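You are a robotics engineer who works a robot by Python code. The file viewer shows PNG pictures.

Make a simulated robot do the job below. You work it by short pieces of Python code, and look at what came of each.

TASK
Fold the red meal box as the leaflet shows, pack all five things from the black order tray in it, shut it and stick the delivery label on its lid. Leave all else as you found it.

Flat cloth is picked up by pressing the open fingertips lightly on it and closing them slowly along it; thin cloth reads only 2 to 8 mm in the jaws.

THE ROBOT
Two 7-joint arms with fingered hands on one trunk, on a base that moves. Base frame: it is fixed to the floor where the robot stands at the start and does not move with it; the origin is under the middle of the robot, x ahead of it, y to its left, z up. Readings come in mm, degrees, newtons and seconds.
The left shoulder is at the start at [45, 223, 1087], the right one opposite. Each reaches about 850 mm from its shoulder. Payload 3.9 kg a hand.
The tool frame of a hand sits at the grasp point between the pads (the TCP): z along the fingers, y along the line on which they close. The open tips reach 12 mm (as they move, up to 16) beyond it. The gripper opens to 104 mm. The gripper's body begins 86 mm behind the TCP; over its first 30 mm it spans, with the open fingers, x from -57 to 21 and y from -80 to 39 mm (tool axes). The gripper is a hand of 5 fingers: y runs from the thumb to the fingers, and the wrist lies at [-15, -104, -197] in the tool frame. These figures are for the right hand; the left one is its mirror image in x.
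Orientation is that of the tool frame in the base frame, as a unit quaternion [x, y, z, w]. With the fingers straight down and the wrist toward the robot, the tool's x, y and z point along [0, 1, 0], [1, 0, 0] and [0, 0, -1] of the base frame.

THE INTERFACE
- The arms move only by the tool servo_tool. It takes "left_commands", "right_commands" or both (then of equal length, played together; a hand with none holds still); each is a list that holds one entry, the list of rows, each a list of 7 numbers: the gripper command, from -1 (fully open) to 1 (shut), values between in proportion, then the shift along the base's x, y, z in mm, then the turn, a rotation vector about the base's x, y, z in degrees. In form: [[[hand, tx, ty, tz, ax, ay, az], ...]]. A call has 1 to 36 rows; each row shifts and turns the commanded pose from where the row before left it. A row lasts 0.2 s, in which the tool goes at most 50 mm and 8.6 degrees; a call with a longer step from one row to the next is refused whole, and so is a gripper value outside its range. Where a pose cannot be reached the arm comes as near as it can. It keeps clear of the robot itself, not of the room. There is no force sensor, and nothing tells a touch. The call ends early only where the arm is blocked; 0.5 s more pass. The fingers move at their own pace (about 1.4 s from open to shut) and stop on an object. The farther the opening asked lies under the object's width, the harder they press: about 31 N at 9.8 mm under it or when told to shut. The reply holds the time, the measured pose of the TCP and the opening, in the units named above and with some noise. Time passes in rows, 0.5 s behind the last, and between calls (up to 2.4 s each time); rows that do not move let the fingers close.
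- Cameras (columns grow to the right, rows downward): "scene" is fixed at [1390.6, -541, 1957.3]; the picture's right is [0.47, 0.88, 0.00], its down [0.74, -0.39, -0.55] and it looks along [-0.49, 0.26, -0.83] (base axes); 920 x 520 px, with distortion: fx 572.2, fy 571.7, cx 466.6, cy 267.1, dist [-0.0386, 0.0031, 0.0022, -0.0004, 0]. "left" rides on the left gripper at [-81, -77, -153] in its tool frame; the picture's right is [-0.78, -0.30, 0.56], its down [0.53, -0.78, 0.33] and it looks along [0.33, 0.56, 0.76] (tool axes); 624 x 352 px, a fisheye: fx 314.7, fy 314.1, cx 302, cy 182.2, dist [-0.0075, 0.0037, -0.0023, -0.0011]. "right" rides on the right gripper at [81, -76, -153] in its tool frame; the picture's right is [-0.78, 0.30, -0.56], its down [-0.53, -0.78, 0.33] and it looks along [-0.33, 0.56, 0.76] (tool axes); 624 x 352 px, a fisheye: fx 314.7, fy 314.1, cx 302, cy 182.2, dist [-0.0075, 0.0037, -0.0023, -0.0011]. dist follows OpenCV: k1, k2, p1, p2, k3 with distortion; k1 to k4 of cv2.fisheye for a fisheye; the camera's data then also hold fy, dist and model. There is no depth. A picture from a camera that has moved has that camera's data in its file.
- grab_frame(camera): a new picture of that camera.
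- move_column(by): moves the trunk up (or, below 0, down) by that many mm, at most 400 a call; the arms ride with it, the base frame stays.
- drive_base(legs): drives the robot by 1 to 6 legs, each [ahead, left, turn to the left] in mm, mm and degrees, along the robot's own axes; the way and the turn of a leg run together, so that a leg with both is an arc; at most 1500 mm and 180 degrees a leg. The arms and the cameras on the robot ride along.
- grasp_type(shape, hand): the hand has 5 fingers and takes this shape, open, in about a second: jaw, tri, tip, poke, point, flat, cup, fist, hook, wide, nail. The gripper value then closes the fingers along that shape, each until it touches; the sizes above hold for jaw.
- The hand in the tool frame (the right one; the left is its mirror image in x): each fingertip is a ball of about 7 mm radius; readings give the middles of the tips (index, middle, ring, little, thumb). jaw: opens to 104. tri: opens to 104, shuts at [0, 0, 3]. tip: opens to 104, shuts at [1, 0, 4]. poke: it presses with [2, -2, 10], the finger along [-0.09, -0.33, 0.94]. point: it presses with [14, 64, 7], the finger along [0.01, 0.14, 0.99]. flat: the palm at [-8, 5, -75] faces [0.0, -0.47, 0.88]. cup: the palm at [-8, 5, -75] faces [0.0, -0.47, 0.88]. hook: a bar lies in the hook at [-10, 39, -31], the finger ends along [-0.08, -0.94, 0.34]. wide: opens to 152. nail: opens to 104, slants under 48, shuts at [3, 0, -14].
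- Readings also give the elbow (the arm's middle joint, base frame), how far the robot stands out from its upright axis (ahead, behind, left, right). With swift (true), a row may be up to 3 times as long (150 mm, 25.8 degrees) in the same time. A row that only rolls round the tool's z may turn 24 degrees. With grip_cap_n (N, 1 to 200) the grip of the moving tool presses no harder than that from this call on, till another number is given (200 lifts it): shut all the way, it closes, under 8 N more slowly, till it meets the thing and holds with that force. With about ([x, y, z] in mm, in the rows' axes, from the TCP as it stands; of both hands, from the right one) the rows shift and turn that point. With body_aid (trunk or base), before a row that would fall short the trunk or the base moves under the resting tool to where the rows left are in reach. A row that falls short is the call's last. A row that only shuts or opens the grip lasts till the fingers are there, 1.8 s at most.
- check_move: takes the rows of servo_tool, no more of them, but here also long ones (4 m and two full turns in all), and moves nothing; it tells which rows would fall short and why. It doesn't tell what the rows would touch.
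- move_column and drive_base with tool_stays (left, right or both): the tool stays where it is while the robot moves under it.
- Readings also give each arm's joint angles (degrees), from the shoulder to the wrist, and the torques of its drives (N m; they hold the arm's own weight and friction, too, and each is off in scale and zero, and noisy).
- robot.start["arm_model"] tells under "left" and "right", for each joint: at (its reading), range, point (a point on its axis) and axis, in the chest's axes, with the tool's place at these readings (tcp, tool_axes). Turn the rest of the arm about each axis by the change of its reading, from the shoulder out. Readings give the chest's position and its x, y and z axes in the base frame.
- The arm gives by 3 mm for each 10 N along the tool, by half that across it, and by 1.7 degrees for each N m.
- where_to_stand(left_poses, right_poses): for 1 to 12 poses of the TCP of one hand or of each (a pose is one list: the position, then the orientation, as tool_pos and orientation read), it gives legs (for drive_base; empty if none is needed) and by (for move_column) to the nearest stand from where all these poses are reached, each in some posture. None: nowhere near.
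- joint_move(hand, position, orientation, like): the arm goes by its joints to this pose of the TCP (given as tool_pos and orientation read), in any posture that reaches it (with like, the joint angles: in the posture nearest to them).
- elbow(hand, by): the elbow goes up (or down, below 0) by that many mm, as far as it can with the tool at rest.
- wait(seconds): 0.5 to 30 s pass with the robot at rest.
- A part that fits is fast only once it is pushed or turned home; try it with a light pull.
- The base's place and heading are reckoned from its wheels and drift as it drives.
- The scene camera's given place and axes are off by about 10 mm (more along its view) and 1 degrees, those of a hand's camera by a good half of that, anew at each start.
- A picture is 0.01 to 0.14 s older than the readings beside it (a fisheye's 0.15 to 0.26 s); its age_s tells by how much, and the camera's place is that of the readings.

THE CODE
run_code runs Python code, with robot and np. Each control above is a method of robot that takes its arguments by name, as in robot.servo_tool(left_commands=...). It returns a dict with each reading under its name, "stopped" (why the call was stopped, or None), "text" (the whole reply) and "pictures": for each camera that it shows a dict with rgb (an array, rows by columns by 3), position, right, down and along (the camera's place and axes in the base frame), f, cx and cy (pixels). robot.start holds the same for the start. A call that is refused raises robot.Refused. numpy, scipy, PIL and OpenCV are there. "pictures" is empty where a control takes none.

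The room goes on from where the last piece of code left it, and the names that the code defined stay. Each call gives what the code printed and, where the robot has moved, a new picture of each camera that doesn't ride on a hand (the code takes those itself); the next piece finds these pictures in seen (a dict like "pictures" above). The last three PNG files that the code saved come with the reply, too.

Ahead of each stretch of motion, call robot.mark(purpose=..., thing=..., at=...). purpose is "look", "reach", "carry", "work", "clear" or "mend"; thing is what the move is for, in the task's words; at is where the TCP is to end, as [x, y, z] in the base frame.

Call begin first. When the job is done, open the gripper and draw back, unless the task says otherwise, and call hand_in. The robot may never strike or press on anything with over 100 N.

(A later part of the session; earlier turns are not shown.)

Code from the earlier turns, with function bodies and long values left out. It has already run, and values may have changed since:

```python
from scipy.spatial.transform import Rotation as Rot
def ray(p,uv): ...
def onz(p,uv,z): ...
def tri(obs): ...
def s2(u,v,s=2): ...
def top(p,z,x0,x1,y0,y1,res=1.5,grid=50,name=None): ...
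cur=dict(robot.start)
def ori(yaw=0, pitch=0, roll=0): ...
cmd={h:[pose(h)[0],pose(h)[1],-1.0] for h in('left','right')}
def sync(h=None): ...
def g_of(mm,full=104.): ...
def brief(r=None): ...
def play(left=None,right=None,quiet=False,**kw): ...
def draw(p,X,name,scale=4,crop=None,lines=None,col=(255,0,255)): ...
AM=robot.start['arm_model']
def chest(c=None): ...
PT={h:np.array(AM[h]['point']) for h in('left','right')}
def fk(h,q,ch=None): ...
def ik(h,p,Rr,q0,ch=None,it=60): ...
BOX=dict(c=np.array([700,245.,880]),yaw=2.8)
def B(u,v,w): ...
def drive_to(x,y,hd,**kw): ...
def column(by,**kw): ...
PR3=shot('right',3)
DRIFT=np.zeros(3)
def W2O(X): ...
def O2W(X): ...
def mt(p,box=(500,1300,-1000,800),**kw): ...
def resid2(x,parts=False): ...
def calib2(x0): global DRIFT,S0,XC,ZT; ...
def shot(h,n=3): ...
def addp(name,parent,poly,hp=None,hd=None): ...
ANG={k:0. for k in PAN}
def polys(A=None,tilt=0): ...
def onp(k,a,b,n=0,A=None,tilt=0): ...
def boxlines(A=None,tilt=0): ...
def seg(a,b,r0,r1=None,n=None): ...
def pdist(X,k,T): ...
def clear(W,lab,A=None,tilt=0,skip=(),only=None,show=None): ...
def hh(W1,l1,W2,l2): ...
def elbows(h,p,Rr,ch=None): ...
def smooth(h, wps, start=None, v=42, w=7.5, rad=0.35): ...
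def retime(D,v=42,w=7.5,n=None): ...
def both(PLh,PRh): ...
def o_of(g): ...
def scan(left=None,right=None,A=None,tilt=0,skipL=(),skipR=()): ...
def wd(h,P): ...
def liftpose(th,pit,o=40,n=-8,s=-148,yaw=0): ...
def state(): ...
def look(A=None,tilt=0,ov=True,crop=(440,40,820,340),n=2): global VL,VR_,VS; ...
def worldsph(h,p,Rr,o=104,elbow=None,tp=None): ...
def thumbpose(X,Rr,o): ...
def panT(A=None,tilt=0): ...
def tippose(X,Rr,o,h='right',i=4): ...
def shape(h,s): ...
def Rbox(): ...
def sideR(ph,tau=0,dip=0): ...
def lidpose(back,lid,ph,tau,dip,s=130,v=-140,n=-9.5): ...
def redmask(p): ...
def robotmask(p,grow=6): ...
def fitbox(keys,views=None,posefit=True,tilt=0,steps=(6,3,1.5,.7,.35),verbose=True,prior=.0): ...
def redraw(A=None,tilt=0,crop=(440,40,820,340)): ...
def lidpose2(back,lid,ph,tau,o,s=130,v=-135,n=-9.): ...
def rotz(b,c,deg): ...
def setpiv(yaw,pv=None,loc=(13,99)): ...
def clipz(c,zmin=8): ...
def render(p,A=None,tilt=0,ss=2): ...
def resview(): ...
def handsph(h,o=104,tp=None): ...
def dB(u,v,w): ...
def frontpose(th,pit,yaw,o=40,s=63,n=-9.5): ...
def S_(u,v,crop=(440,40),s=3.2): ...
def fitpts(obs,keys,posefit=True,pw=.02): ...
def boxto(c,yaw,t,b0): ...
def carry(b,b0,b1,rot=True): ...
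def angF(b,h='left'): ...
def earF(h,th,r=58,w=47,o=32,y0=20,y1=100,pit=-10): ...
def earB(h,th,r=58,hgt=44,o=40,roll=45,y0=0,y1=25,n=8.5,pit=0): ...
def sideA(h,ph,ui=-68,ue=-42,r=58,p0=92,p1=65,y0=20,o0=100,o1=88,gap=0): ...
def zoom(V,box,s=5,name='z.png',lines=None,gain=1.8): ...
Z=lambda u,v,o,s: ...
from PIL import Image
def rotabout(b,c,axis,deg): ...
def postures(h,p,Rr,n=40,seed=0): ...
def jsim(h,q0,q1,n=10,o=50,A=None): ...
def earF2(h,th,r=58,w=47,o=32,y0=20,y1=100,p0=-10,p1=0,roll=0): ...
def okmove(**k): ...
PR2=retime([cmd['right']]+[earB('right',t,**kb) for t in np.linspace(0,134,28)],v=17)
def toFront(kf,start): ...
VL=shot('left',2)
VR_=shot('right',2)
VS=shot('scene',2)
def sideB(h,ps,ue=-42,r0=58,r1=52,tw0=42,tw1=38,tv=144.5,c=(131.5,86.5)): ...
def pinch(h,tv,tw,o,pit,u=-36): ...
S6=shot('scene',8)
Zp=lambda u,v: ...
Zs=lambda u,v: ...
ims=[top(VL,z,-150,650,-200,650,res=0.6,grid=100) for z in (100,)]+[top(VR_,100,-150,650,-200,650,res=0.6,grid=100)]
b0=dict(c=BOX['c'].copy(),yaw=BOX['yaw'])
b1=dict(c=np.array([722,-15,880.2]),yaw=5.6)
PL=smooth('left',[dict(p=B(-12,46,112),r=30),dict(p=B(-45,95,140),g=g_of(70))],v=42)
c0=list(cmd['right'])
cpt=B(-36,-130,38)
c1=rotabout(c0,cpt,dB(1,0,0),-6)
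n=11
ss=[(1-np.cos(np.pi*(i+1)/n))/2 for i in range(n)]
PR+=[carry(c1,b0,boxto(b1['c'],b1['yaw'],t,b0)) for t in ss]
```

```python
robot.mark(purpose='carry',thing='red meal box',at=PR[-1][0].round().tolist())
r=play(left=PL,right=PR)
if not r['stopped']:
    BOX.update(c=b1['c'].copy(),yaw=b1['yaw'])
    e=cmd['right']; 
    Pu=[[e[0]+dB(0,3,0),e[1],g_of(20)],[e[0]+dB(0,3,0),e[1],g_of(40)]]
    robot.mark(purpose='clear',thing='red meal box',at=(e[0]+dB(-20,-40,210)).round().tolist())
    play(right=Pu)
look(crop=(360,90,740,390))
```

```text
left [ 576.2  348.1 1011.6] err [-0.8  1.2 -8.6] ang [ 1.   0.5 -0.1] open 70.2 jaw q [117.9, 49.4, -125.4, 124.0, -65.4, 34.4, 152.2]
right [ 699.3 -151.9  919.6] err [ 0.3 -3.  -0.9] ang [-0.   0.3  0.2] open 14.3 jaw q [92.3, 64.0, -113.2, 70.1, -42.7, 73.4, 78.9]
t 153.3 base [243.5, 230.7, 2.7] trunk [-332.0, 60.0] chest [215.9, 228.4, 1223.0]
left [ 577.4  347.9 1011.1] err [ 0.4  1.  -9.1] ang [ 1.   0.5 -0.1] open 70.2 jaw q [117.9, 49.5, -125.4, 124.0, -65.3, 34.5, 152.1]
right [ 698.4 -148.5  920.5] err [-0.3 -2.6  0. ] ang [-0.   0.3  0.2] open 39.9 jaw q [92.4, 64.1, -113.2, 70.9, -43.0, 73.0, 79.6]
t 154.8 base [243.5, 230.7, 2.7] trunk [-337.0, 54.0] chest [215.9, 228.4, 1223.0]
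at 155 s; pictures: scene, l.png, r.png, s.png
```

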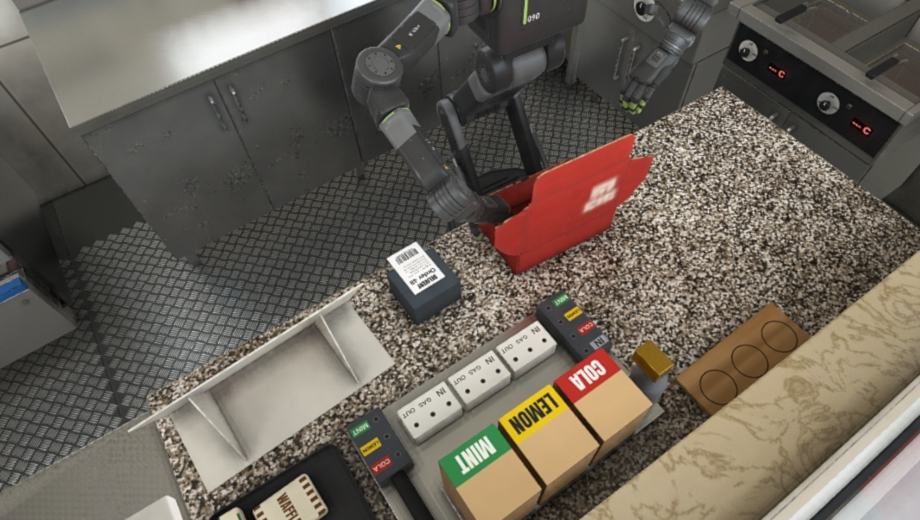

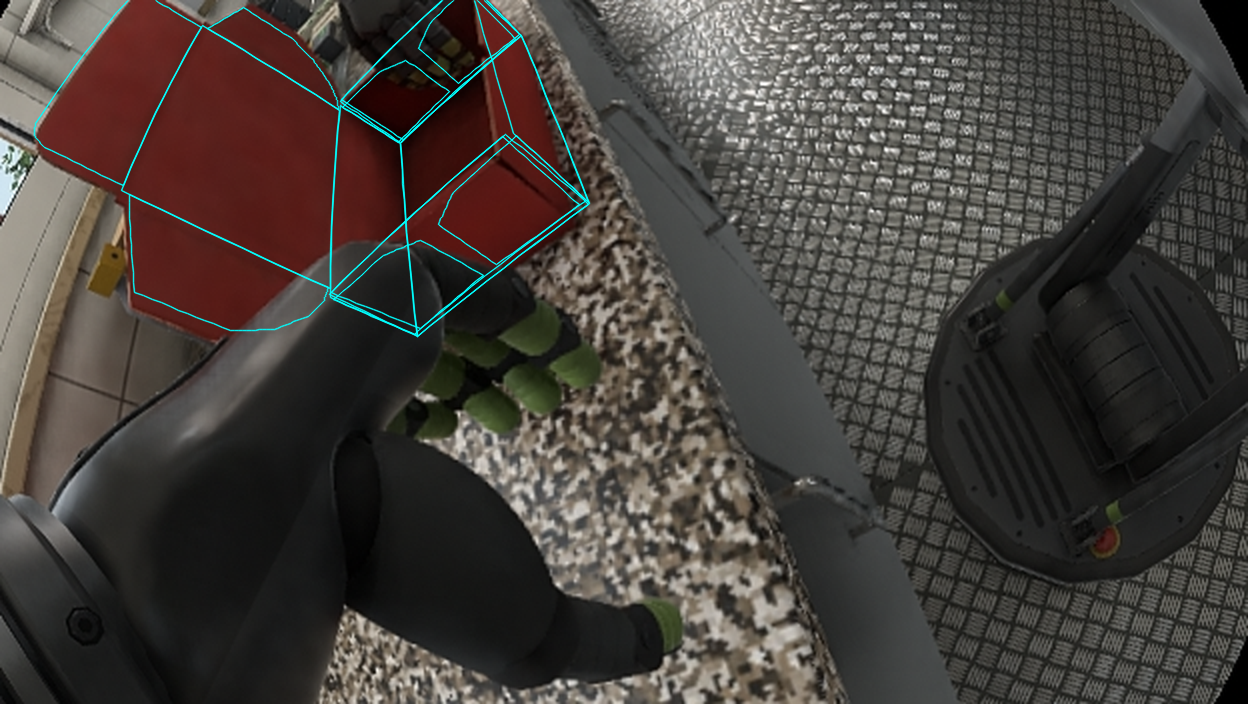

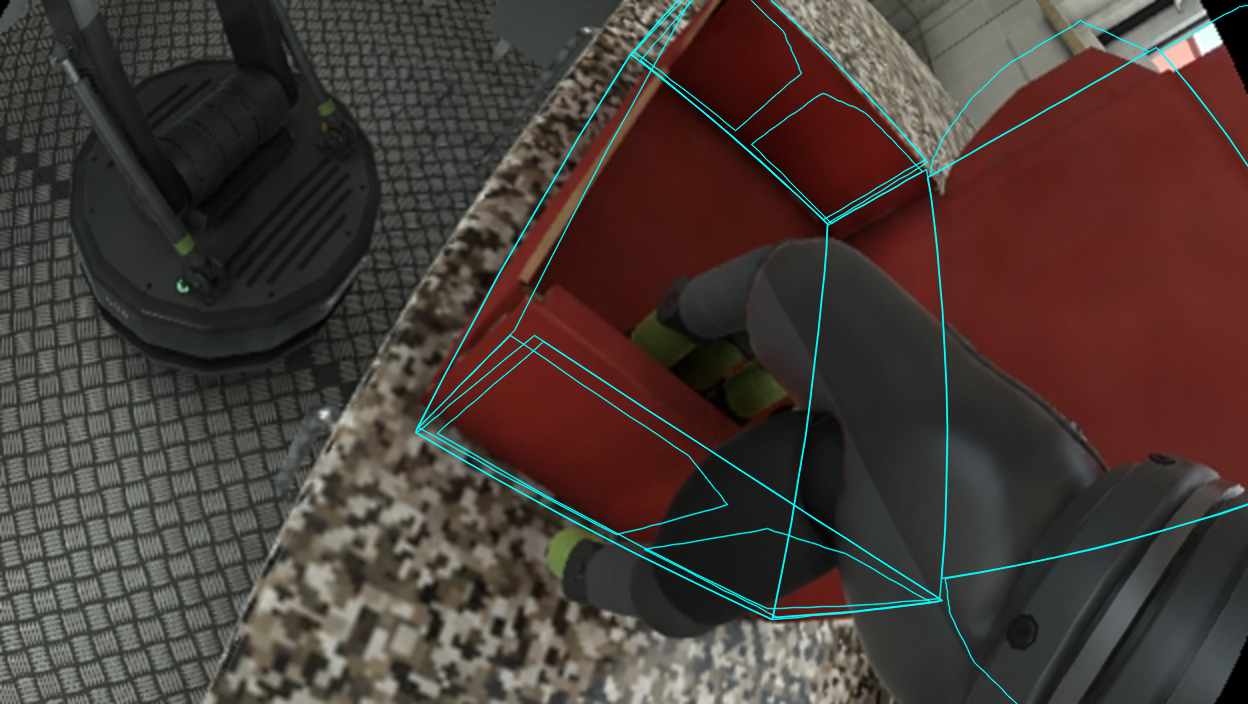

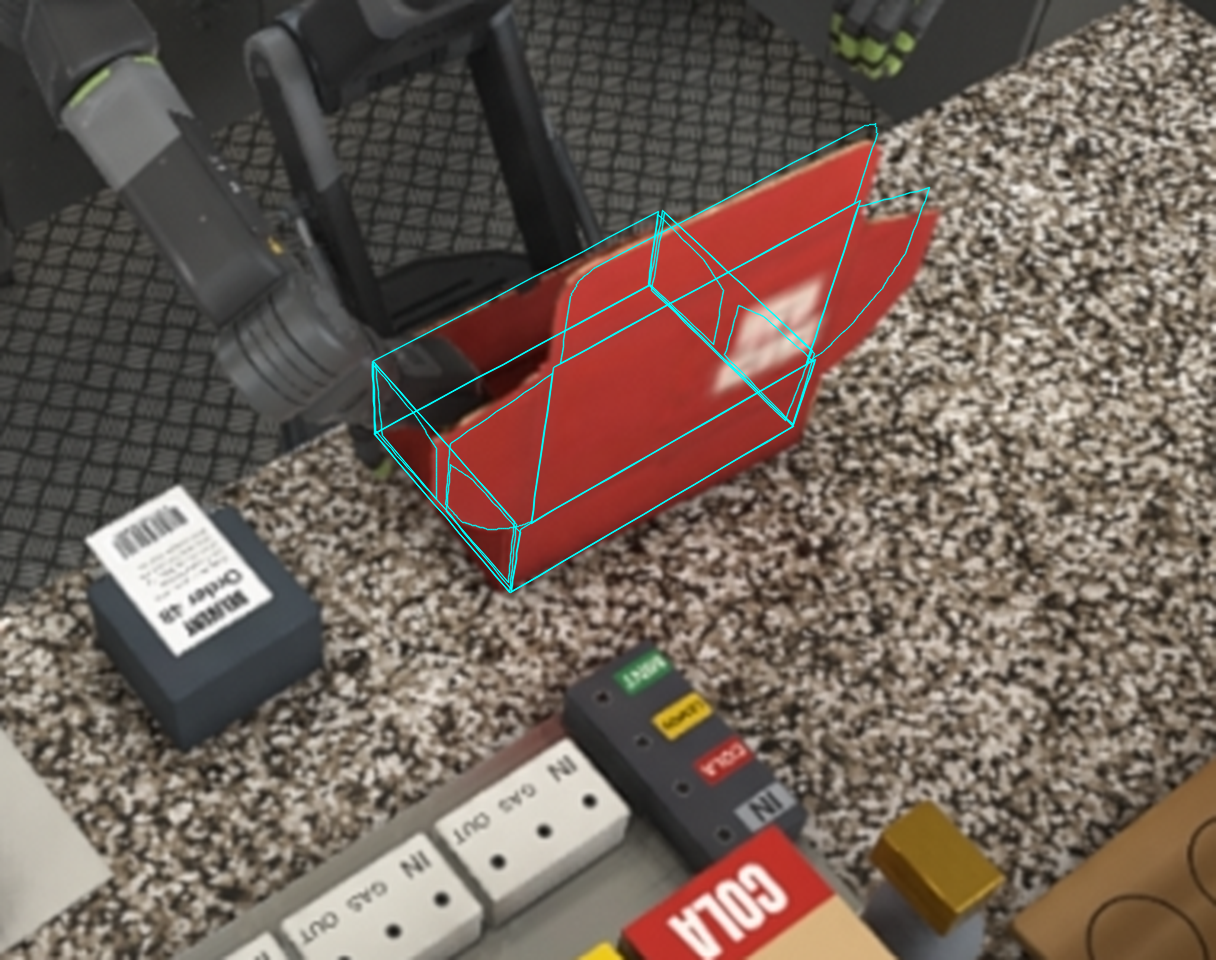

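```python
S2=lambda u,v: S_(u,v,(360,90))
fitpts([(VS,'base',(88,-138.5),S2(513,590)),(VS,'base',(88,138.5),S2(801,440)),(VS,'tuck',(411,110),S2(872,142)),(VS,'dustL',(308,194),S2(941,212)),(VR_,'base',(-87,-138.5),s2(424,388)),(VR_,'front',(-167.5,-133),s2(525,282)),(VL,'base',(-87,138.5),s2(582,214)),(VR_,'dustL',(308,194),s2(1090,45))],['back','lid','front'],True)
redraw(crop=(360,90,740,390))
# dispenser: bottom corner and the top corner above it
Xb=onz(VS,S2(187,748),ZT)[0]; print('bottom',Xb.round())
for h in (60,70,80,90,100): print(h,[onz(VS,S2(*uv),ZT+h)[0][:2].round().tolist() for uv in [(172,700),(320,612),(235,507),(88,590)]])
print(onz(VS,S2(320,668),ZT)[0].round())
```

```text
rms 2.53 c [723.   -8.7 880.2] yaw 2.8 {'back': 73.3, 'lid': 20.3, 'front': 89.0}
bottom [ 823. -394.  879.]
60 [[818.0, -396.0], [804.0, -280.0], [698.0, -292.0], [712.0, -411.0]]
70 [[823.0, -398.0], [810.0, -283.0], [705.0, -295.0], [719.0, -412.0]]
80 [[829.0, -399.0], [815.0, -285.0], [712.0, -297.0], [726.0, -413.0]]
90 [[834.0, -401.0], [821.0, -288.0], [719.0, -300.0], [732.0, -415.0]]
100 [[840.0, -402.0], [827.0, -291.0], [725.0, -302.0], [739.0, -416.0]]
[ 810. -286.  879.]
at 155 s; pictures: l.png, r.png, s.png
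```

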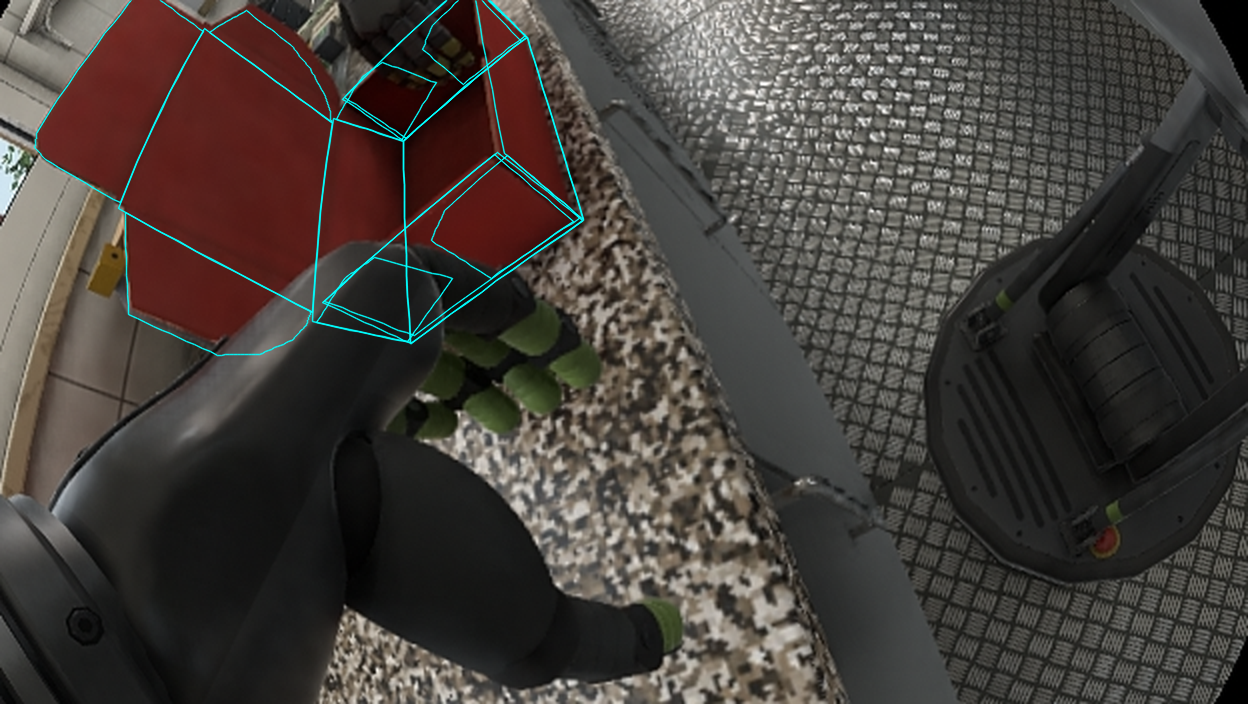

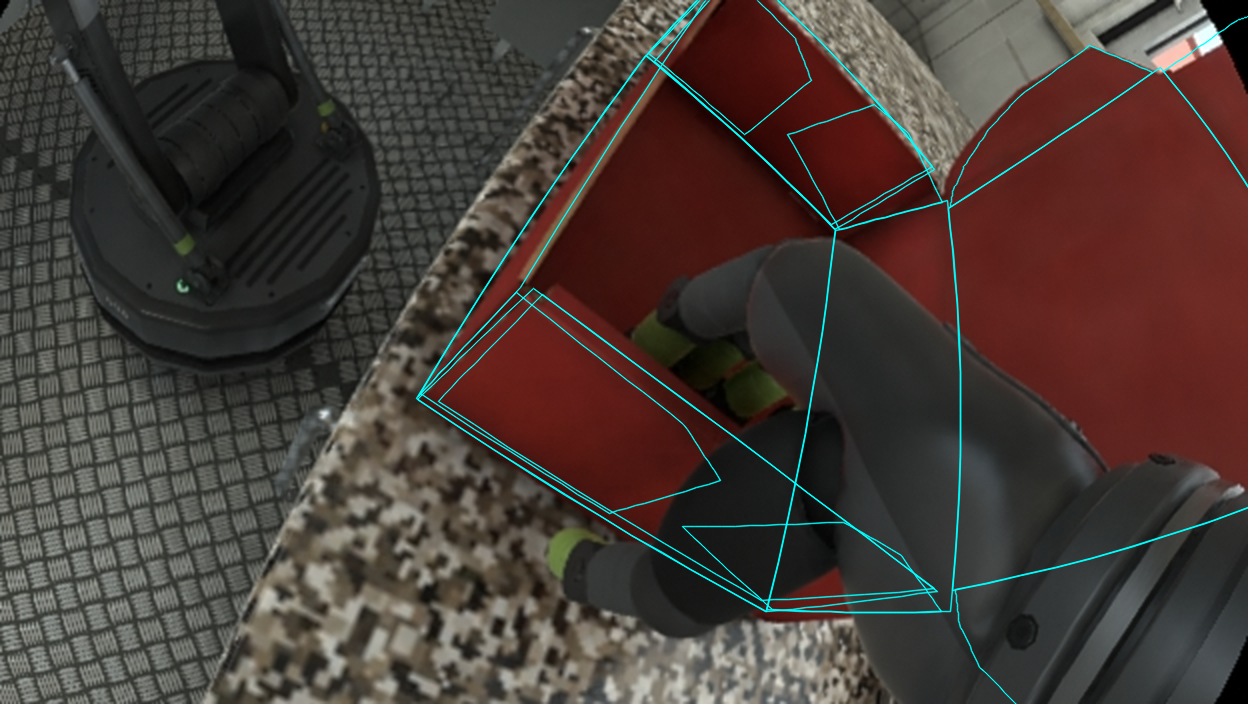

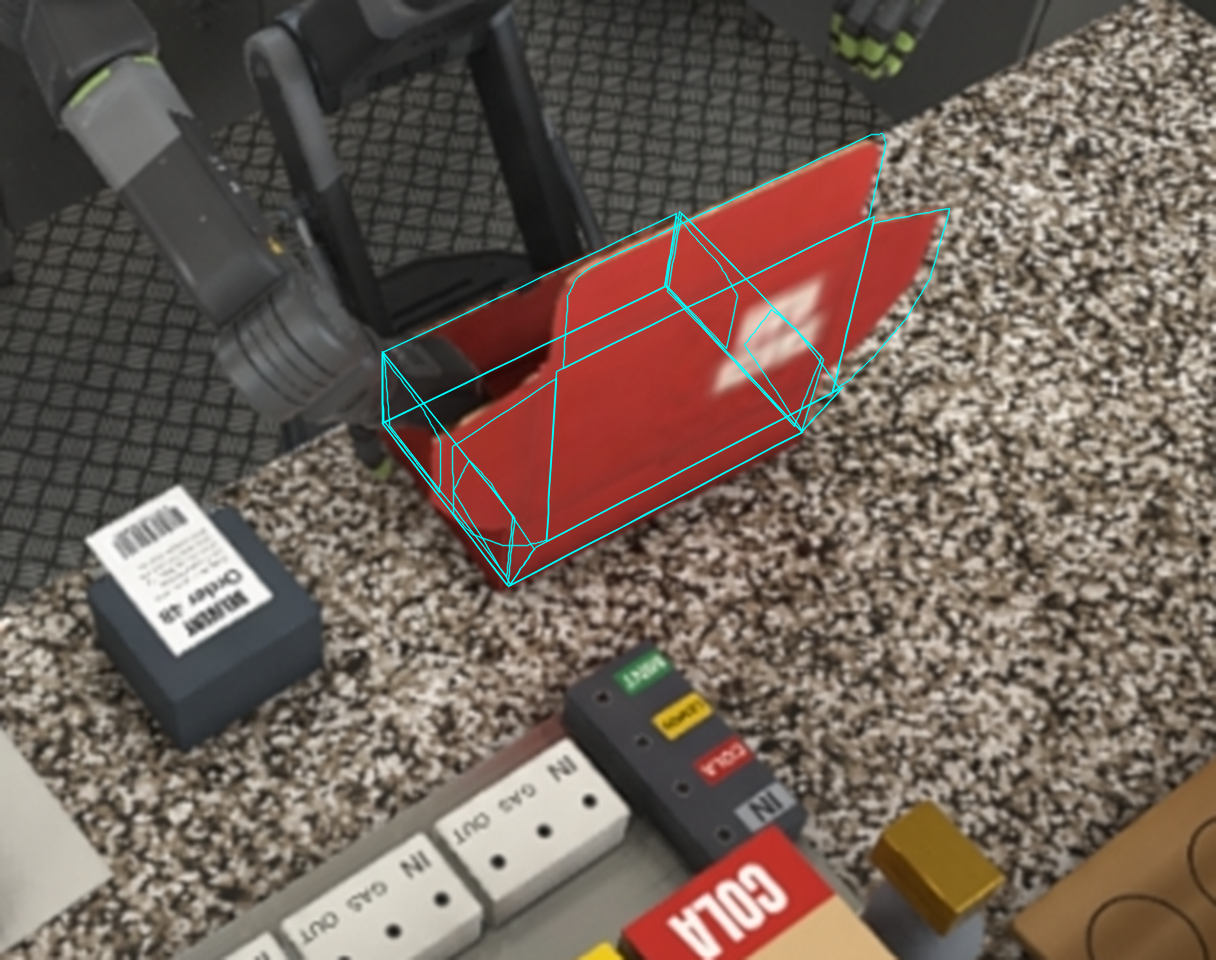

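```python
ANG.update(back=88,lid=1,front=88)
fitpts([(VS,'base',(88,-138.5),S2(513,590)),(VS,'base',(88,138.5),S2(801,440)),(VS,'tuck',(411,110),S2(872,142)),(VR_,'base',(-87,-138.5),s2(424,388)),(VR_,'front',(-167.5,-133),s2(525,282)),(VL,'base',(-87,138.5),s2(582,214)),(VR_,'dustL',(308,194),s2(1090,45))],['lid'],True)
for nm,uv in [('mint',[(440,463),(493,422),(548,487)]),('cola',[(554,385),(605,349),(650,398)])]:
    for h in (200,230,260): print(nm,h,[onz(S6,p,ZT+h)[0][:2].round().tolist() for p in uv])
print(tri([(S6,(440,463)),(PR3,s2(513,335))]), tri([(S6,(605,349)),(PR3,s2(160,290))]))
print('shelf rays',[ (PR3['position']+ray(PR3,s2(*uv))[0]*((x-PR3['position'][0])/ray(PR3,s2(*uv))[0][0])).round() for uv,x in [((647,62),1400),((790,85),1150),((790,85),1200)]])
print('wall base',[onz(PR3,s2(*uv),ZT)[0].round() for uv in [(20,362),(520,402),(575,408)]])
```

```text
rms 2.93 c [723.9  -8.6 880.2] yaw 2.7 {'lid': -1.8}
mint 200 [[1163.0, -497.0], [1146.0, -393.0], [1272.0, -369.0]]
mint 230 [[1171.0, -498.0], [1154.0, -398.0], [1277.0, -375.0]]
mint 260 [[1179.0, -500.0], [1163.0, -404.0], [1281.0, -381.0]]
cola 200 [[1139.0, -273.0], [1126.0, -161.0], [1233.0, -148.0]]
cola 230 [[1148.0, -283.0], [1135.0, -174.0], [1239.0, -161.0]]
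cola 260 [[1157.0, -292.0], [1144.0, -187.0], [1244.0, -175.0]]
(array([1162.6, -498.3, 1079.8]), array([1.9, 1.9])) (array([1124.9, -161.8, 1075.5]), array([2.1, 2.1]))
shelf rays [array([1400., -698., 1447.]), array([1150., -713., 1454.]), array([1200., -772., 1476.])]
wall base [array([1358.,  -11.,  879.]), array([1435., -759.,  879.]), array([1437., -881.,  879.])]
at 155 s; pictures: none, as the robot has not moved
```

```python
def obox(c,half,yaw,tilt=0):
    return (np.array(c,float),(Rot.from_euler('z',yaw,degrees=True)*Rot.from_euler('y',tilt,degrees=True)).as_matrix(),np.array(half,float))
tm=np.array([878.7,-686.5,1145]); n_=np.array([.986,.168,0]); bm=tm-172*n_; bm[2]=880
ENV={'leaflet':obox((tm+bm)/2,[3,211,160],9.65,33),
 'gusset':obox([842,-690,935],[55,140,55],9.65),
 'syrup':obox([1200,-325,980],[70,172,100],6),
 'manif':obox([1000,-330,915],[85,285,35],6),
 'co2':obox([1170,-80,1000],[35,35,135],6),
 'crate':obox([1230,-1060,950],[200,150,85],6),
 'shelf':obox([1300,-1100,1470],[160,410,30],6),
 'disp':obox([764,-346,915],[55,58,36],7),
 'wall':obox([1530,-760,1200],[100,1200,800],6),
 'counter':obox([1010,-100,480],[392,850,400],5.35)}
def envd(W,lab=None,skip=(),show=1):
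    Wo=O2W(W[:,:3]); res=[]
    for k,(c,M,hf) in ENV.items():
        if k in skip: continue
        q=np.abs((Wo-c)@M)-hf; d=np.linalg.norm(np.maximum(q,0),axis=1)+np.minimum(q.max(1),0)-W[:,3]; i=d.argmin(); res.append((round(float(d[i])),k,str(lab[i]) if lab is not None else i))
    res.sort(); return res[0] if show==1 else res[:show]
def armsph(h,q,o=104,ch=None):
    x,M,pts,_=fk(h,q,ch); W,lab=worldsph(h,x,Rot.from_matrix(M),o)
    a=seg(pts[1],pts[3],58,56); b=seg(pts[3],pts[5],56,44); 
    return np.r_[W,a,b],np.r_[lab,['upper']*len(a),['fore']*len(b)]
def chest_at(bx,by,hd,z=1275):
    cp,cR=chest(); x0,y0,h0=cur['robot x, y, heading']; Rz=Rot.from_euler('z',hd-h0,degrees=True)
    p=Rz.apply(cp-[x0,y0,0])+[bx,by,0]; p[2]=z; return p,Rz.as_matrix()@cR
def ik_sw(h,p,Rr,sw,q0,ch=None,it=80):
    f,d=elbows(h,p,Rr,ch)
    if f is None: return None,d,None
    E=f(sw); rg=np.array(AM[h]['range']); q=np.array(q0,float); Rt=Rr.as_matrix()
    for k in range(it):
        x,M,pts,axs=fk(h,q,ch); e=np.r_[p-x,200*Rot.from_matrix(Rt@M.T).as_rotvec()]
        J=np.r_[np.cross(axs,x-pts).T,200*axs.T]; Jp=J.T@np.linalg.inv(J@J.T+30*np.eye(6))
        JE=np.cross(axs,pts[3]-pts).T; JE[:,3:]=0; N=np.eye(7)-np.linalg.pinv(J)@J; A=JE@N
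        dq=Jp@e; dq+=N@A.T@np.linalg.solve(A@A.T+300*np.eye(3),(E-pts[3])-JE@dq)*.7
        dq*=min(1,.25/max(np.abs(dq).max(),1e-9)); q=q+np.degrees(dq)
        if np.abs(dq).max()<1e-3: break
    return q,np.linalg.norm(e),float(np.min(np.minimum(q-rg[:,0],rg[:,1]-q)))
picks={'waffle':([1067,-757,900],5,-10),'wrap':([1100,-857,900],-85,0),'wrap2':([1100,-857,900],95,0),'green':([1165,-770,900],0,0),'orange':([1235,-670,900],0,10),'fish':([1265,-768,900],0,15),'boxR':(B(0,-60,20),75,10),'boxL':(B(0,70,20),80,15)}
for st in [(385,-560,65),(385,-620,85)]:
    ch=chest_at(*st); print(st,'shoulder',(ch[0]+ch[1]@PT['right'][1]).round())
    for k,(p,yw,pt_) in picks.items():
        out=[]
        for sw in (0,30,60,85):
            q,e,m=ik_sw('right',np.array(p,float),ori(yw,pt_),sw,[90,90,-95,90,90,-50,45],ch)
            if q is None: out=['far',e]; break
            W,lab=armsph('right',q,90,ch); out.append((sw,q.round().astype(int).tolist(),round(m),envd(W,lab,skip=['counter'])[:2]))
        print(k,round(elbows('right',np.array(p,float),ori(yw,pt_),ch)[1]));[print('   ',o) for o in out]
```

```text
(385, -560, 65) shoulder [ 592. -645. 1275.]
waffle 459
    (0, [113, 132, -122, 94, 58, -54, 35], 15, (-41, 'leaflet'))
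    (30, [82, 121, -118, 94, 67, -33, 50], 26, (-9, 'leaflet'))
    (60, [38, 114, -100, 94, 64, -12, 74], 33, (19, 'leaflet'))
    (85, [-6, 114, -78, 94, -55, -8, 210], -38, (35, 'leaflet'))
wrap 527
    (0, [125, 119, -132, 74, 44, -91, 117], 15, (-34, 'leaflet'))
    (30, [91, 108, -125, 74, 66, -76, 128], 22, (-1, 'crate'))
    (60, [24, 103, -85, 74, 88, -57, 133], 39, (-1, 'crate'))
    (85, [-29, 108, -54, 74, 109, -42, 130], 37, (-1, 'crate'))
wrap2 643
    far
    642.7014993771478
green 520
    (0, [120, 124, -128, 76, 55, -43, 37], 19, (-53, 'leaflet'))
    (30, [90, 113, -125, 76, 64, -26, 54], 22, (0, 'leaflet'))
    (60, [38, 105, -100, 76, 55, -9, 87], 42, (41, 'leaflet'))
    (85, [-16, 107, -67, 76, -54, -9, 216], -44, (60, 'leaflet'))
orange 545
    (0, [144, 113, -153, 68, 37, -38, 58], -6, (-38, 'leaflet'))
    (30, [114, 98, -149, 68, 40, -27, 83], -2, (15, 'leaflet'))
    (60, [-32, 99, -29, 68, 28, -17, 122], 34, (60, 'leaflet'))
    (85, [-56, 111, -26, 68, -6, -14, 178], -6, (63, 'syrup'))
fish 579
    (0, [139, 116, -146, 54, 48, -23, 39], 1, (-41, 'leaflet'))
    (30, [120, 104, -155, 54, 44, -13, 71], -8, (-10, 'leaflet'))
    (60, [60, 93, -122, 54, -12, -8, 154], 18, (29, 'leaflet'))
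    (85, [-59, 99, -26, 54, -46, -14, 211], -39, (50, 'leaflet'))
boxR 497
    (0, [70, 30, -95, 84, 27, -47, 71], 52, (-25, 'leaflet'))
    (30, [90, 23, -127, 84, 28, -38, 98], 20, (72, 'leaflet'))
    (60, [102, 9, -154, 84, 21, -29, 133], -7, (99, 'manif'))
    (85, [107, -7, -173, 84, 5, -25, 171], -26, (99, 'manif'))
boxL 605
    (0, [71, 7, -95, 41, 43, -26, 49], 30, (84, 'leaflet'))
    (30, [81, 4, -124, 41, 54, -18, 68], 23, (112, 'leaflet'))
    (60, [87, -3, -152, 41, 55, -9, 95], -5, (147, 'manif'))
    (85, [90, -11, -175, 41, 1, -4, 173], -28, (147, 'manif'))
(385, -620, 85) shoulder [ 609. -629. 1275.]
waffle 449
    (0, [107, 155, -113, 97, 58, -53, 33], -8, (-40, 'leaflet'))
    (30, [85, 145, -122, 97, 66, -33, 49], 2, (-8, 'leaflet'))
    (60, [61, 132, -128, 97, 58, -12, 78], 15, (20, 'leaflet'))
    (85, [37, 121, -126, 97, -53, -10, 206], -34, (38, 'leaflet'))
wrap 515
    (0, [111, 141, -116, 78, 43, -91, 117], 6, (-34, 'leaflet'))
    (30, [90, 132, -125, 78, 64, -75, 129], 15, (-1, 'crate'))
    (60, [65, 121, -129, 78, 85, -56, 134], 18, (-1, 'crate'))
    (85, [38, 111, -124, 78, 105, -40, 132], 23, (-1, 'crate'))
wrap2 637
    far
    637.179589706144
green 510
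    (0, [110, 146, -114, 80, 55, -43, 36], 1, (-53, 'leaflet'))
    (30, [89, 136, -125, 80, 61, -26, 55], 11, (2, 'leaflet'))
    (60, [67, 125, -132, 80, 44, -9, 96], 15, (45, 'leaflet'))
    (85, [44, 115, -131, 80, -52, -11, 212], -40, (66, 'leaflet'))
orange 531
    (0, [118, 132, -124, 73, 35, -38, 58], 15, (-39, 'leaflet'))
    (30, [95, 121, -130, 73, 36, -28, 86], 17, (19, 'leaflet'))
    (60, [65, 110, -127, 73, 20, -18, 128], 20, (63, 'syrup'))
    (85, [20, 104, -105, 73, -10, -17, 181], -9, (63, 'syrup'))
fish 568
    (0, [118, 136, -121, 59, 46, -24, 40], 11, (-41, 'leaflet'))
    (30, [101, 127, -134, 59, 37, -13, 76], 13, (-6, 'leaflet'))
    (60, [83, 116, -146, 59, -19, -10, 159], 1, (38, 'leaflet'))
    (85, [66, 106, -152, 59, -44, -17, 207], -35, (62, 'leaflet'))
boxR 479
    (0, [62, 49, -85, 89, 24, -51, 75], 55, (-13, 'leaflet'))
    (30, [91, 44, -128, 89, 26, -41, 102], 19, (73, 'leaflet'))
    (60, [105, 27, -159, 89, 20, -33, 136], -12, (99, 'manif'))
    (85, [109, 11, -179, 89, 7, -28, 171], -32, (99, 'manif'))
boxL 587
    (0, [69, 30, -88, 51, 35, -31, 59], 49, (65, 'leaflet'))
    (30, [82, 26, -121, 51, 41, -22, 82], 26, (102, 'leaflet'))
    (60, [91, 18, -152, 51, 35, -14, 116], -5, (145, 'leaflet'))
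    (85, [94, 8, -176, 51, 6, -10, 169], -29, (147, 'manif'))
at 155 s; pictures: none, as the robot has not moved
```

```python
def armsph(h,q,o=104,ch=None):
    x,M,pts,_=fk(h,q,ch); W,lab=worldsph(h,x,Rot.from_matrix(M),o)
    a=seg(pts[1],pts[3],48,48); b=seg(pts[3],pts[5],42,40); e=np.array([np.r_[pts[3],58]])
    return np.r_[W,a,b,e],np.r_[lab,['upper']*len(a),['fore']*len(b),['elbow']]
def swivel(h,q,ch=None):
    x,M,pts,_=fk(h,q,ch); f,d=elbows(h,x,Rot.from_matrix(M),ch)
    if f is None: return None
    s=np.arange(-90,130,1.); return float(s[np.argmin([np.linalg.norm(f(a)-pts[3]) for a in s])])
def predict(h,P,q0=None,ch=None):
    q=np.array(q0 if q0 is not None else cur[h+'_joint angles'],float); out=[]
    for b in P:
        q,e,_=ik(h,b[0],b[1],q,ch,it=15); out.append(q.copy())
    return out
e=cmd['right']
PRu=smooth('right',[dict(p=e[0]+[0,0,85],r=25),dict(p=np.array([660,-215,1110.]),R=ori(60,0),g=-1)],v=44)
print(okmove(right=PRu)); scan(right=PRu)
qs=predict('right',PRu); qR=qs[-1]; print(qR.round(),swivel('right',qR))
ST=(371,-580,72); x0,y0,h0=cur['robot x, y, heading']
def arc(t,ST):
    x0,y0,h0=cur['robot x, y, heading']; dt=np.radians(ST[2]-h0); d=complex(ST[0]-x0,ST[1]-y0)
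    z=d*(np.exp(1j*dt*t)-1)/(np.exp(1j*dt)-1) if abs(dt)>1e-4 else d*t
    return x0+z.real,y0+z.imag,h0+(ST[2]-h0)*t
for t in np.linspace(0,1,9):
    ch=chest_at(*arc(t,ST)); o=[]
    for h,q in(('right',qR),('left',cur['left_joint angles'])):
        W,lab=armsph(h,q,104,ch); o+=[fk(h,q,ch)[0].round(),envd(W,lab),clear(W,lab)]
    print(np.round(arc(t,ST)),*o)
```

```text
(True, 'every row is in reach')
0 r [-32, -136, 81] (14.6, 'tip0', 'feR') tab 71 hh (387.4, 'f1', 'f0')
1 r [-33, -138, 121] (30.2, 'tip0', 'inR') tab 111 hh (384.5, 'f1', 'f0')
2 r [-41, -151, 149] (52.2, 'tip1', 'inR') tab 139 hh (392.5, 'f1', 'f0')
3 r [-49, -164, 169] (70.8, 'tip1', 'inR') tab 159 hh (403.5, 'f1', 'f0')
4 r [-57, -177, 189] (87.0, 'f3', 'dustR') tab 180 hh (417.0, 'f1', 'f0')
5 r [-65, -190, 210] (91.3, 'f3', 'dustR') tab 200 hh (432.7, 'f1', 'f0')
6 r [-73, -203, 230] (95.6, 'tip3', 'dustR') tab 220 hh (447.3, 'f1', 'f0')
[ 121.   85. -108.   86.  -58.   81.  125.] -8.0
[244. 231.   3.] [ 660. -215. 1162.] (216, 'disp', 'tip4') (116.1, 'tip2', 'dustR') [ 575.  348. 1065.] (173, 'counter', 'tip1') (190.9, 'tip1', 'sideL')
[204. 129.  11.] [ 683. -249. 1162.] (206, 'disp', 'tip4') (104.3, 'tip2', 'dustR') [ 514.  295. 1065.] (178, 'counter', 'tip1') (167.7, 'tip2', 'sideL')
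[180.  23.  20.] [ 710. -279. 1162.] (191, 'leaflet', 'tip4') (92.1, 'tip2', 'dustR') [ 461.  234. 1065.] (192, 'counter', 'tip2') (162.1, 'tip2', 'sideL')
[172. -86.  29.] [ 742. -304. 1162.] (147, 'leaflet', 'tip4') (84.5, 'tip2', 'dustR') [ 419.  165. 1065.] (212, 'counter', 'tip2') (176.2, 'tip2', 'front')
[ 181. -195.   37.] [ 777. -324. 1162.] (107, 'leaflet', 'tip4') (83.2, 'tip2', 'dustR') [ 387.   91. 1065.] (232, 'counter', 'tip2') (201.1, 'tip2', 'front')
[ 206. -301.   46.] [ 815. -339. 1162.] (79, 'leaflet', 'thumb') (88.5, 'tip2', 'dustR') [ 366.   12. 1065.] (247, 'counter', 'tip2') (219.3, 'tip2', 'front')
[ 247. -402.   55.] [ 854. -348. 1162.] (77, 'leaflet', 'tip4') (99.4, 'tip2', 'dustR') [ 358.  -68. 1065.] (257, 'counter', 'tip2') (228.3, 'tip2', 'front')
[ 302. -496.   63.] [ 895. -351. 1162.] (99, 'leaflet', 'elbow') (113.1, 'tip1', 'dustR') [ 362. -149. 1065.] (259, 'counter', 'tip2') (227.7, 'tip2', 'front')
[ 371. -580.   72.] [ 935. -348. 1162.] (91, 'leaflet', 'elbow') (129.4, 'tip1', 'dustR') [ 378. -228. 1065.] (253, 'counter', 'tip2') (225.2, 'tip2', 'front')
at 155 s; pictures: scene
```

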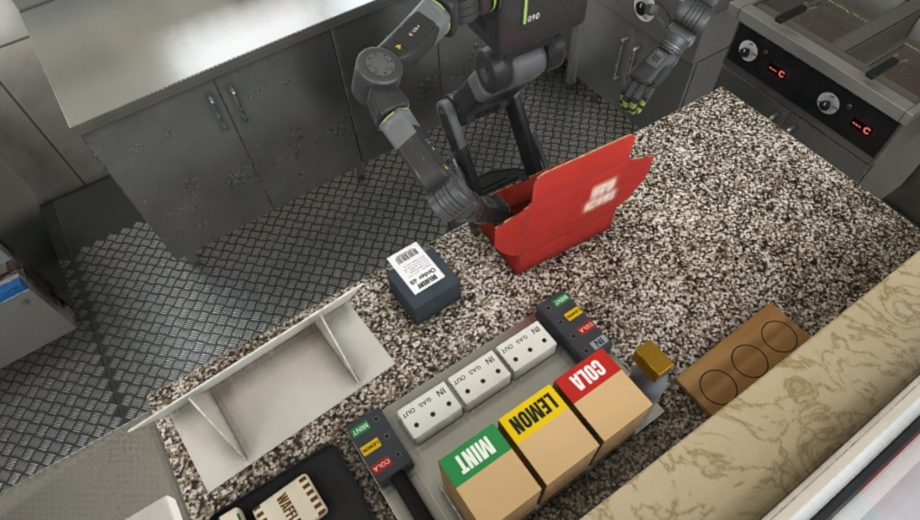

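```python
ch=chest_at(*ST)
def jsim2(h,q0,q1,ch=None,n=8,o=104):
    for t in np.linspace(0,1,n+1):
        q=np.array(q0)*(1-t)+np.array(q1)*t; x,M,pts,_=fk(h,q,ch); W,lab=armsph(h,q,o,ch)
        print(round(t,2),x.round(),'tilt',round(np.degrees(np.arccos(-M[2,2]))),envd(W,lab,show=2),clear(W,lab),'elb',pts[3].round())
for p,yw,pt_,sw in [([1150,-740,1080],0,0,50),([1120,-730,1080],-10,0,55)]:
    q1,e_,m=ik_sw('right',np.array(p,float),ori(yw,pt_),sw,[90,100,-115,90,70,-50,45],ch); print(q1.round(),m)
    jsim2('right',qR,q1,ch)
```

```text
[ 37. 131. -85.  90.  98. -24.  46.] 16.02730293774343
code134:5: RuntimeWarning: invalid value encountered in arccos
  print(round(t,2),x.round(),'tilt',round(np.degrees(np.arccos(-M[2,2]))),envd(W,lab,show=2),clear(W,lab),'elb',pts[3].round())
Traceback (most recent call last):
  File "code134", line 8, in <module>
    jsim2('right',qR,q1,ch)
    ~~~~~^^^^^^^^^^^^^^^^^^
  File "code134", line 5, in jsim2
    print(round(t,2),x.round(),'tilt',round(np.degrees(np.arccos(-M[2,2]))),envd(W,lab,show=2),clear(W,lab),'elb',pts[3].round())
                                      ~~~~~^^^^^^^^^^^^^^^^^^^^^^^^^^^^^^^^
ValueError: cannot convert float NaN to integer
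at 155 s; pictures: none, as the robot has not moved
```

```python
def jsim2(h,q0,q1,ch=None,n=8,o=104):
    for t in np.linspace(0,1,n+1):
        q=np.array(q0)*(1-t)+np.array(q1)*t; x,M,pts,_=fk(h,q,ch); W,lab=armsph(h,q,o,ch)
        print(round(t,2),x.round(),'tilt',round(np.degrees(np.arccos(np.clip(-M[2,2],-1,1)))),envd(W,lab,show=2),clear(W,lab),'elb',pts[3].round())
for p,yw,pt_,sw in [([1150,-740,1080],0,0,50),([1120,-730,1080],-10,0,35)]:
    q1,e_,m=ik_sw('right',np.array(p,float),ori(yw,pt_),sw,[90,100,-115,90,70,-50,45],ch); print(q1.round(),m)
    jsim2('right',qR,q1,ch)
```

```text
[ 37. 131. -85.  90.  98. -24.  46.] 16.02730293774343
0.0 [ 935. -348. 1162.] tilt 0 [(91, 'leaflet', 'elbow'), (174, 'syrup', 'tip4')] (129.4, 'tip1', 'dustR') elb [ 910. -696. 1294.]
0.12 [ 916. -331. 1153.] tilt 21 [(70, 'leaflet', 'elbow'), (173, 'manif', 'tip4')] (114.6, 'tip1', 'dustR') elb [ 904. -724. 1275.]
0.25 [ 938. -324. 1157.] tilt 37 [(61, 'leaflet', 'elbow'), (156, 'syrup', 'wrist')] (141.2, 'tip0', 'dustR') elb [ 894. -755. 1268.]
0.38 [ 997. -338. 1156.] tilt 46 [(67, 'leaflet', 'elbow'), (128, 'syrup', 'wrist')] (206.2, 'tip0', 'dustR') elb [ 881. -786. 1272.]
0.5 [1074. -384. 1139.] tilt 47 [(78, 'leaflet', 'fore'), (81, 'syrup', 'tip4')] (302.1, 'tip0', 'dustR') elb [ 865. -814. 1289.]
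0.62 [1143. -463. 1111.] tilt 41 [(35, 'syrup', 'tip4'), (86, 'leaflet', 'fore')] (398.8, 'tip4', 'dustR') elb [ 848. -834. 1316.]
0.75 [1181. -563. 1085.] tilt 29 [(39, 'syrup', 'tip0'), (101, 'leaflet', 'fore')] (439.2, 'cam', 'dustR') elb [ 831. -845. 1351.]
0.88 [1182. -663. 1073.] tilt 15 [(120, 'manif', 'tip4'), (123, 'leaflet', 'fore')] (481.2, 'cam', 'dustR') elb [ 814. -845. 1393.]
1.0 [1150. -740. 1080.] tilt 0 [(128, 'shelf', 'fore'), (139, 'crate', 'tip3')] (481.5, 'upper', 'dustR') elb [ 799. -831. 1436.]
[ 52. 133. -84. 100.  74. -42.  70.] 14.406245465068764
0.0 [ 935. -348. 1162.] tilt 0 [(91, 'leaflet', 'elbow'), (174, 'syrup', 'tip4')] (129.4, 'tip1', 'dustR') elb [ 910. -696. 1294.]
0.12 [ 921. -323. 1161.] tilt 20 [(70, 'leaflet', 'elbow'), (182, 'manif', 'tip4')] (117.7, 'tip0', 'dustR') elb [ 904. -725. 1275.]
0.25 [ 944. -313. 1173.] tilt 36 [(60, 'leaflet', 'elbow'), (175, 'syrup', 'thumb')] (149.0, 'tip0', 'dustR') elb [ 893. -757. 1266.]
0.38 [1000. -325. 1179.] tilt 46 [(62, 'leaflet', 'elbow'), (142, 'syrup', 'tip4')] (215.3, 'tip0', 'dustR') elb [ 879. -789. 1267.]
0.5 [1072. -367. 1169.] tilt 48 [(77, 'leaflet', 'fore'), (94, 'syrup', 'tip4')] (294.1, 'tip4', 'dustR') elb [ 862. -819. 1279.]
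0.62 [1135. -441. 1142.] tilt 43 [(48, 'syrup', 'tip4'), (84, 'leaflet', 'fore')] (372.6, 'tip4', 'dustR') elb [ 843. -844. 1300.]
0.75 [1170. -538. 1110.] tilt 32 [(49, 'syrup', 'tip4'), (96, 'leaflet', 'fore')] (415.1, 'cam', 'dustR') elb [ 822. -861. 1330.]
0.88 [1164. -641. 1086.] tilt 17 [(113, 'leaflet', 'fore'), (119, 'manif', 'tip4')] (454.3, 'cam', 'dustR') elb [ 801. -870. 1366.]
1.0 [1120. -730. 1080.] tilt 0 [(134, 'leaflet', 'fore'), (141, 'shelf', 'wrist')] (481.6, 'upper', 'dustR') elb [ 781. -869. 1407.]
at 155 s; pictures: none, as the robot has not moved
```

```python
BOXW=dict(c=O2W(BOX['c']),yaw=BOX['yaw']+DRIFT[2])
play(right=PRu)
V2=shot('right',3); draw(V2,None,'z1.png',2,lines=boxlines())
robot.mark(purpose='reach',thing='things on the black order tray',at=[1070,-710,1120])
column(52)
qR=np.array(cur['right_joint angles']); ok=True
for t in np.linspace(0,1,9):
    W,lab=armsph('right',qR,104,chest_at(*arc(t,ST),z=cur['chest position'][2])); d=envd(W,lab); ok&=d[0]>40 and clear(W,lab)[0]>40
    print(d,clear(W,lab))
if ok: drive_to(*ST)
brief()
```

```text
left [ 575.7  348.7 1012.2] err [-1.3  1.8 -8. ] ang [ 1.   0.5 -0.1] open 70.2 jaw q [117.9, 49.6, -125.4, 124.1, -65.4, 34.5, 152.1]
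right [ 657.8 -217.6 1110.7] err [-2.2 -2.6  0.7] ang [ 0.2 -0.2 -0. ] open 96.0 jaw q [117.0, 85.5, -103.2, 86.5, -58.3, 81.7, 125.0]
t 156.9 base [243.5, 230.7, 2.7] trunk [-337.0, 54.0] chest [215.1, 228.0, 1224.7]
None
(217, 'disp', 'tip4') (118.9, 'tip2', 'dustR')
(207, 'disp', 'tip4') (106.7, 'tip2', 'dustR')
(189, 'leaflet', 'tip4') (94.6, 'tip2', 'dustR')
(145, 'leaflet', 'tip4') (87.3, 'tip2', 'dustR')
(104, 'leaflet', 'tip4') (86.3, 'tip2', 'dustR')
(75, 'leaflet', 'thumb') (91.7, 'tip2', 'dustR')
(74, 'leaflet', 'tip4') (102.6, 'tip2', 'dustR')
(80, 'leaflet', 'elbow') (116.5, 'tip1', 'dustR')
(71, 'leaflet', 'elbow') (132.8, 'tip1', 'dustR')
[-415.4246748199261, -767.6996081721322, 69.3] None
left [ 381.5 -246.5 1064.1] err [0. 0. 0.] ang [0. 0. 0.] open 70.2 jaw q [96.7, 55.1, -100.5, 123.4, -76.6, 48.6, 158.2]
right [ 935.5 -390.7 1162.6] err [0. 0. 0.] ang [0. 0. 0.] open 96.6 jaw q [79.6, 84.3, -62.9, 85.7, -62.1, 84.7, 126.6]
t 163.6 base [361.1, -604.0, 69.8] trunk [-388.0, 3.0] chest [350.5, -628.9, 1274.1]
at 164 s; pictures: scene, z1.png
```

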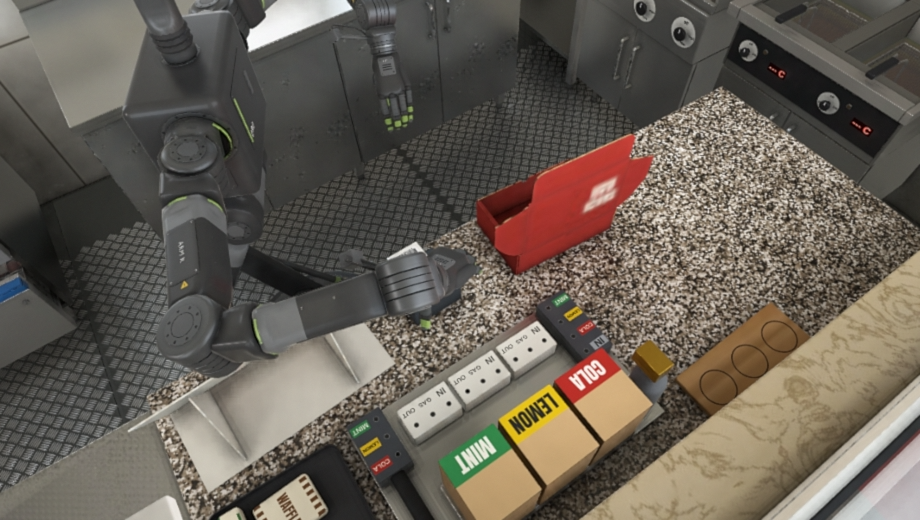

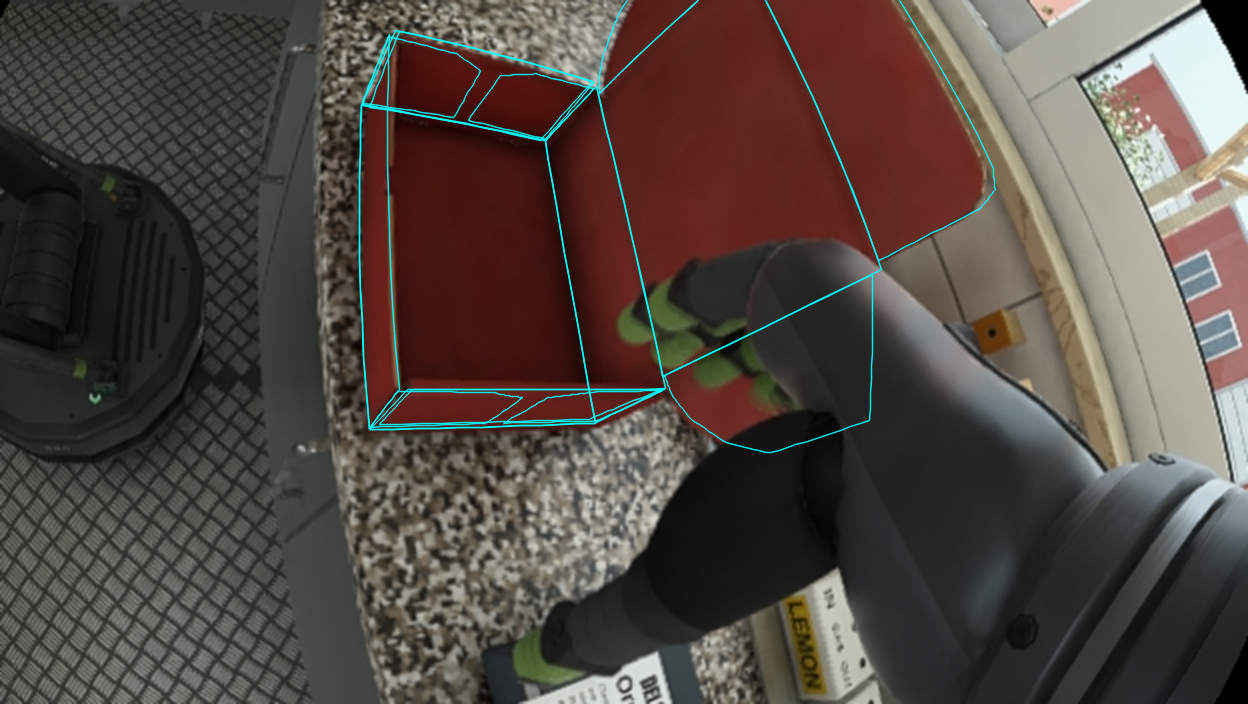

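```python
VR_=shot('right',4); VL=shot('left',3)
draw(VR_,None,'r.png',2,lines=boxlines()); draw(VL,None,'l.png',2,lines=boxlines())
print(DRIFT,ZT,cur['right_elbow'])
```

```text
[-0.  3.  0.] 878.9504715022642 [897.5, -733.8, 1274.7]
at 166 s; pictures: r.png, l.png
```

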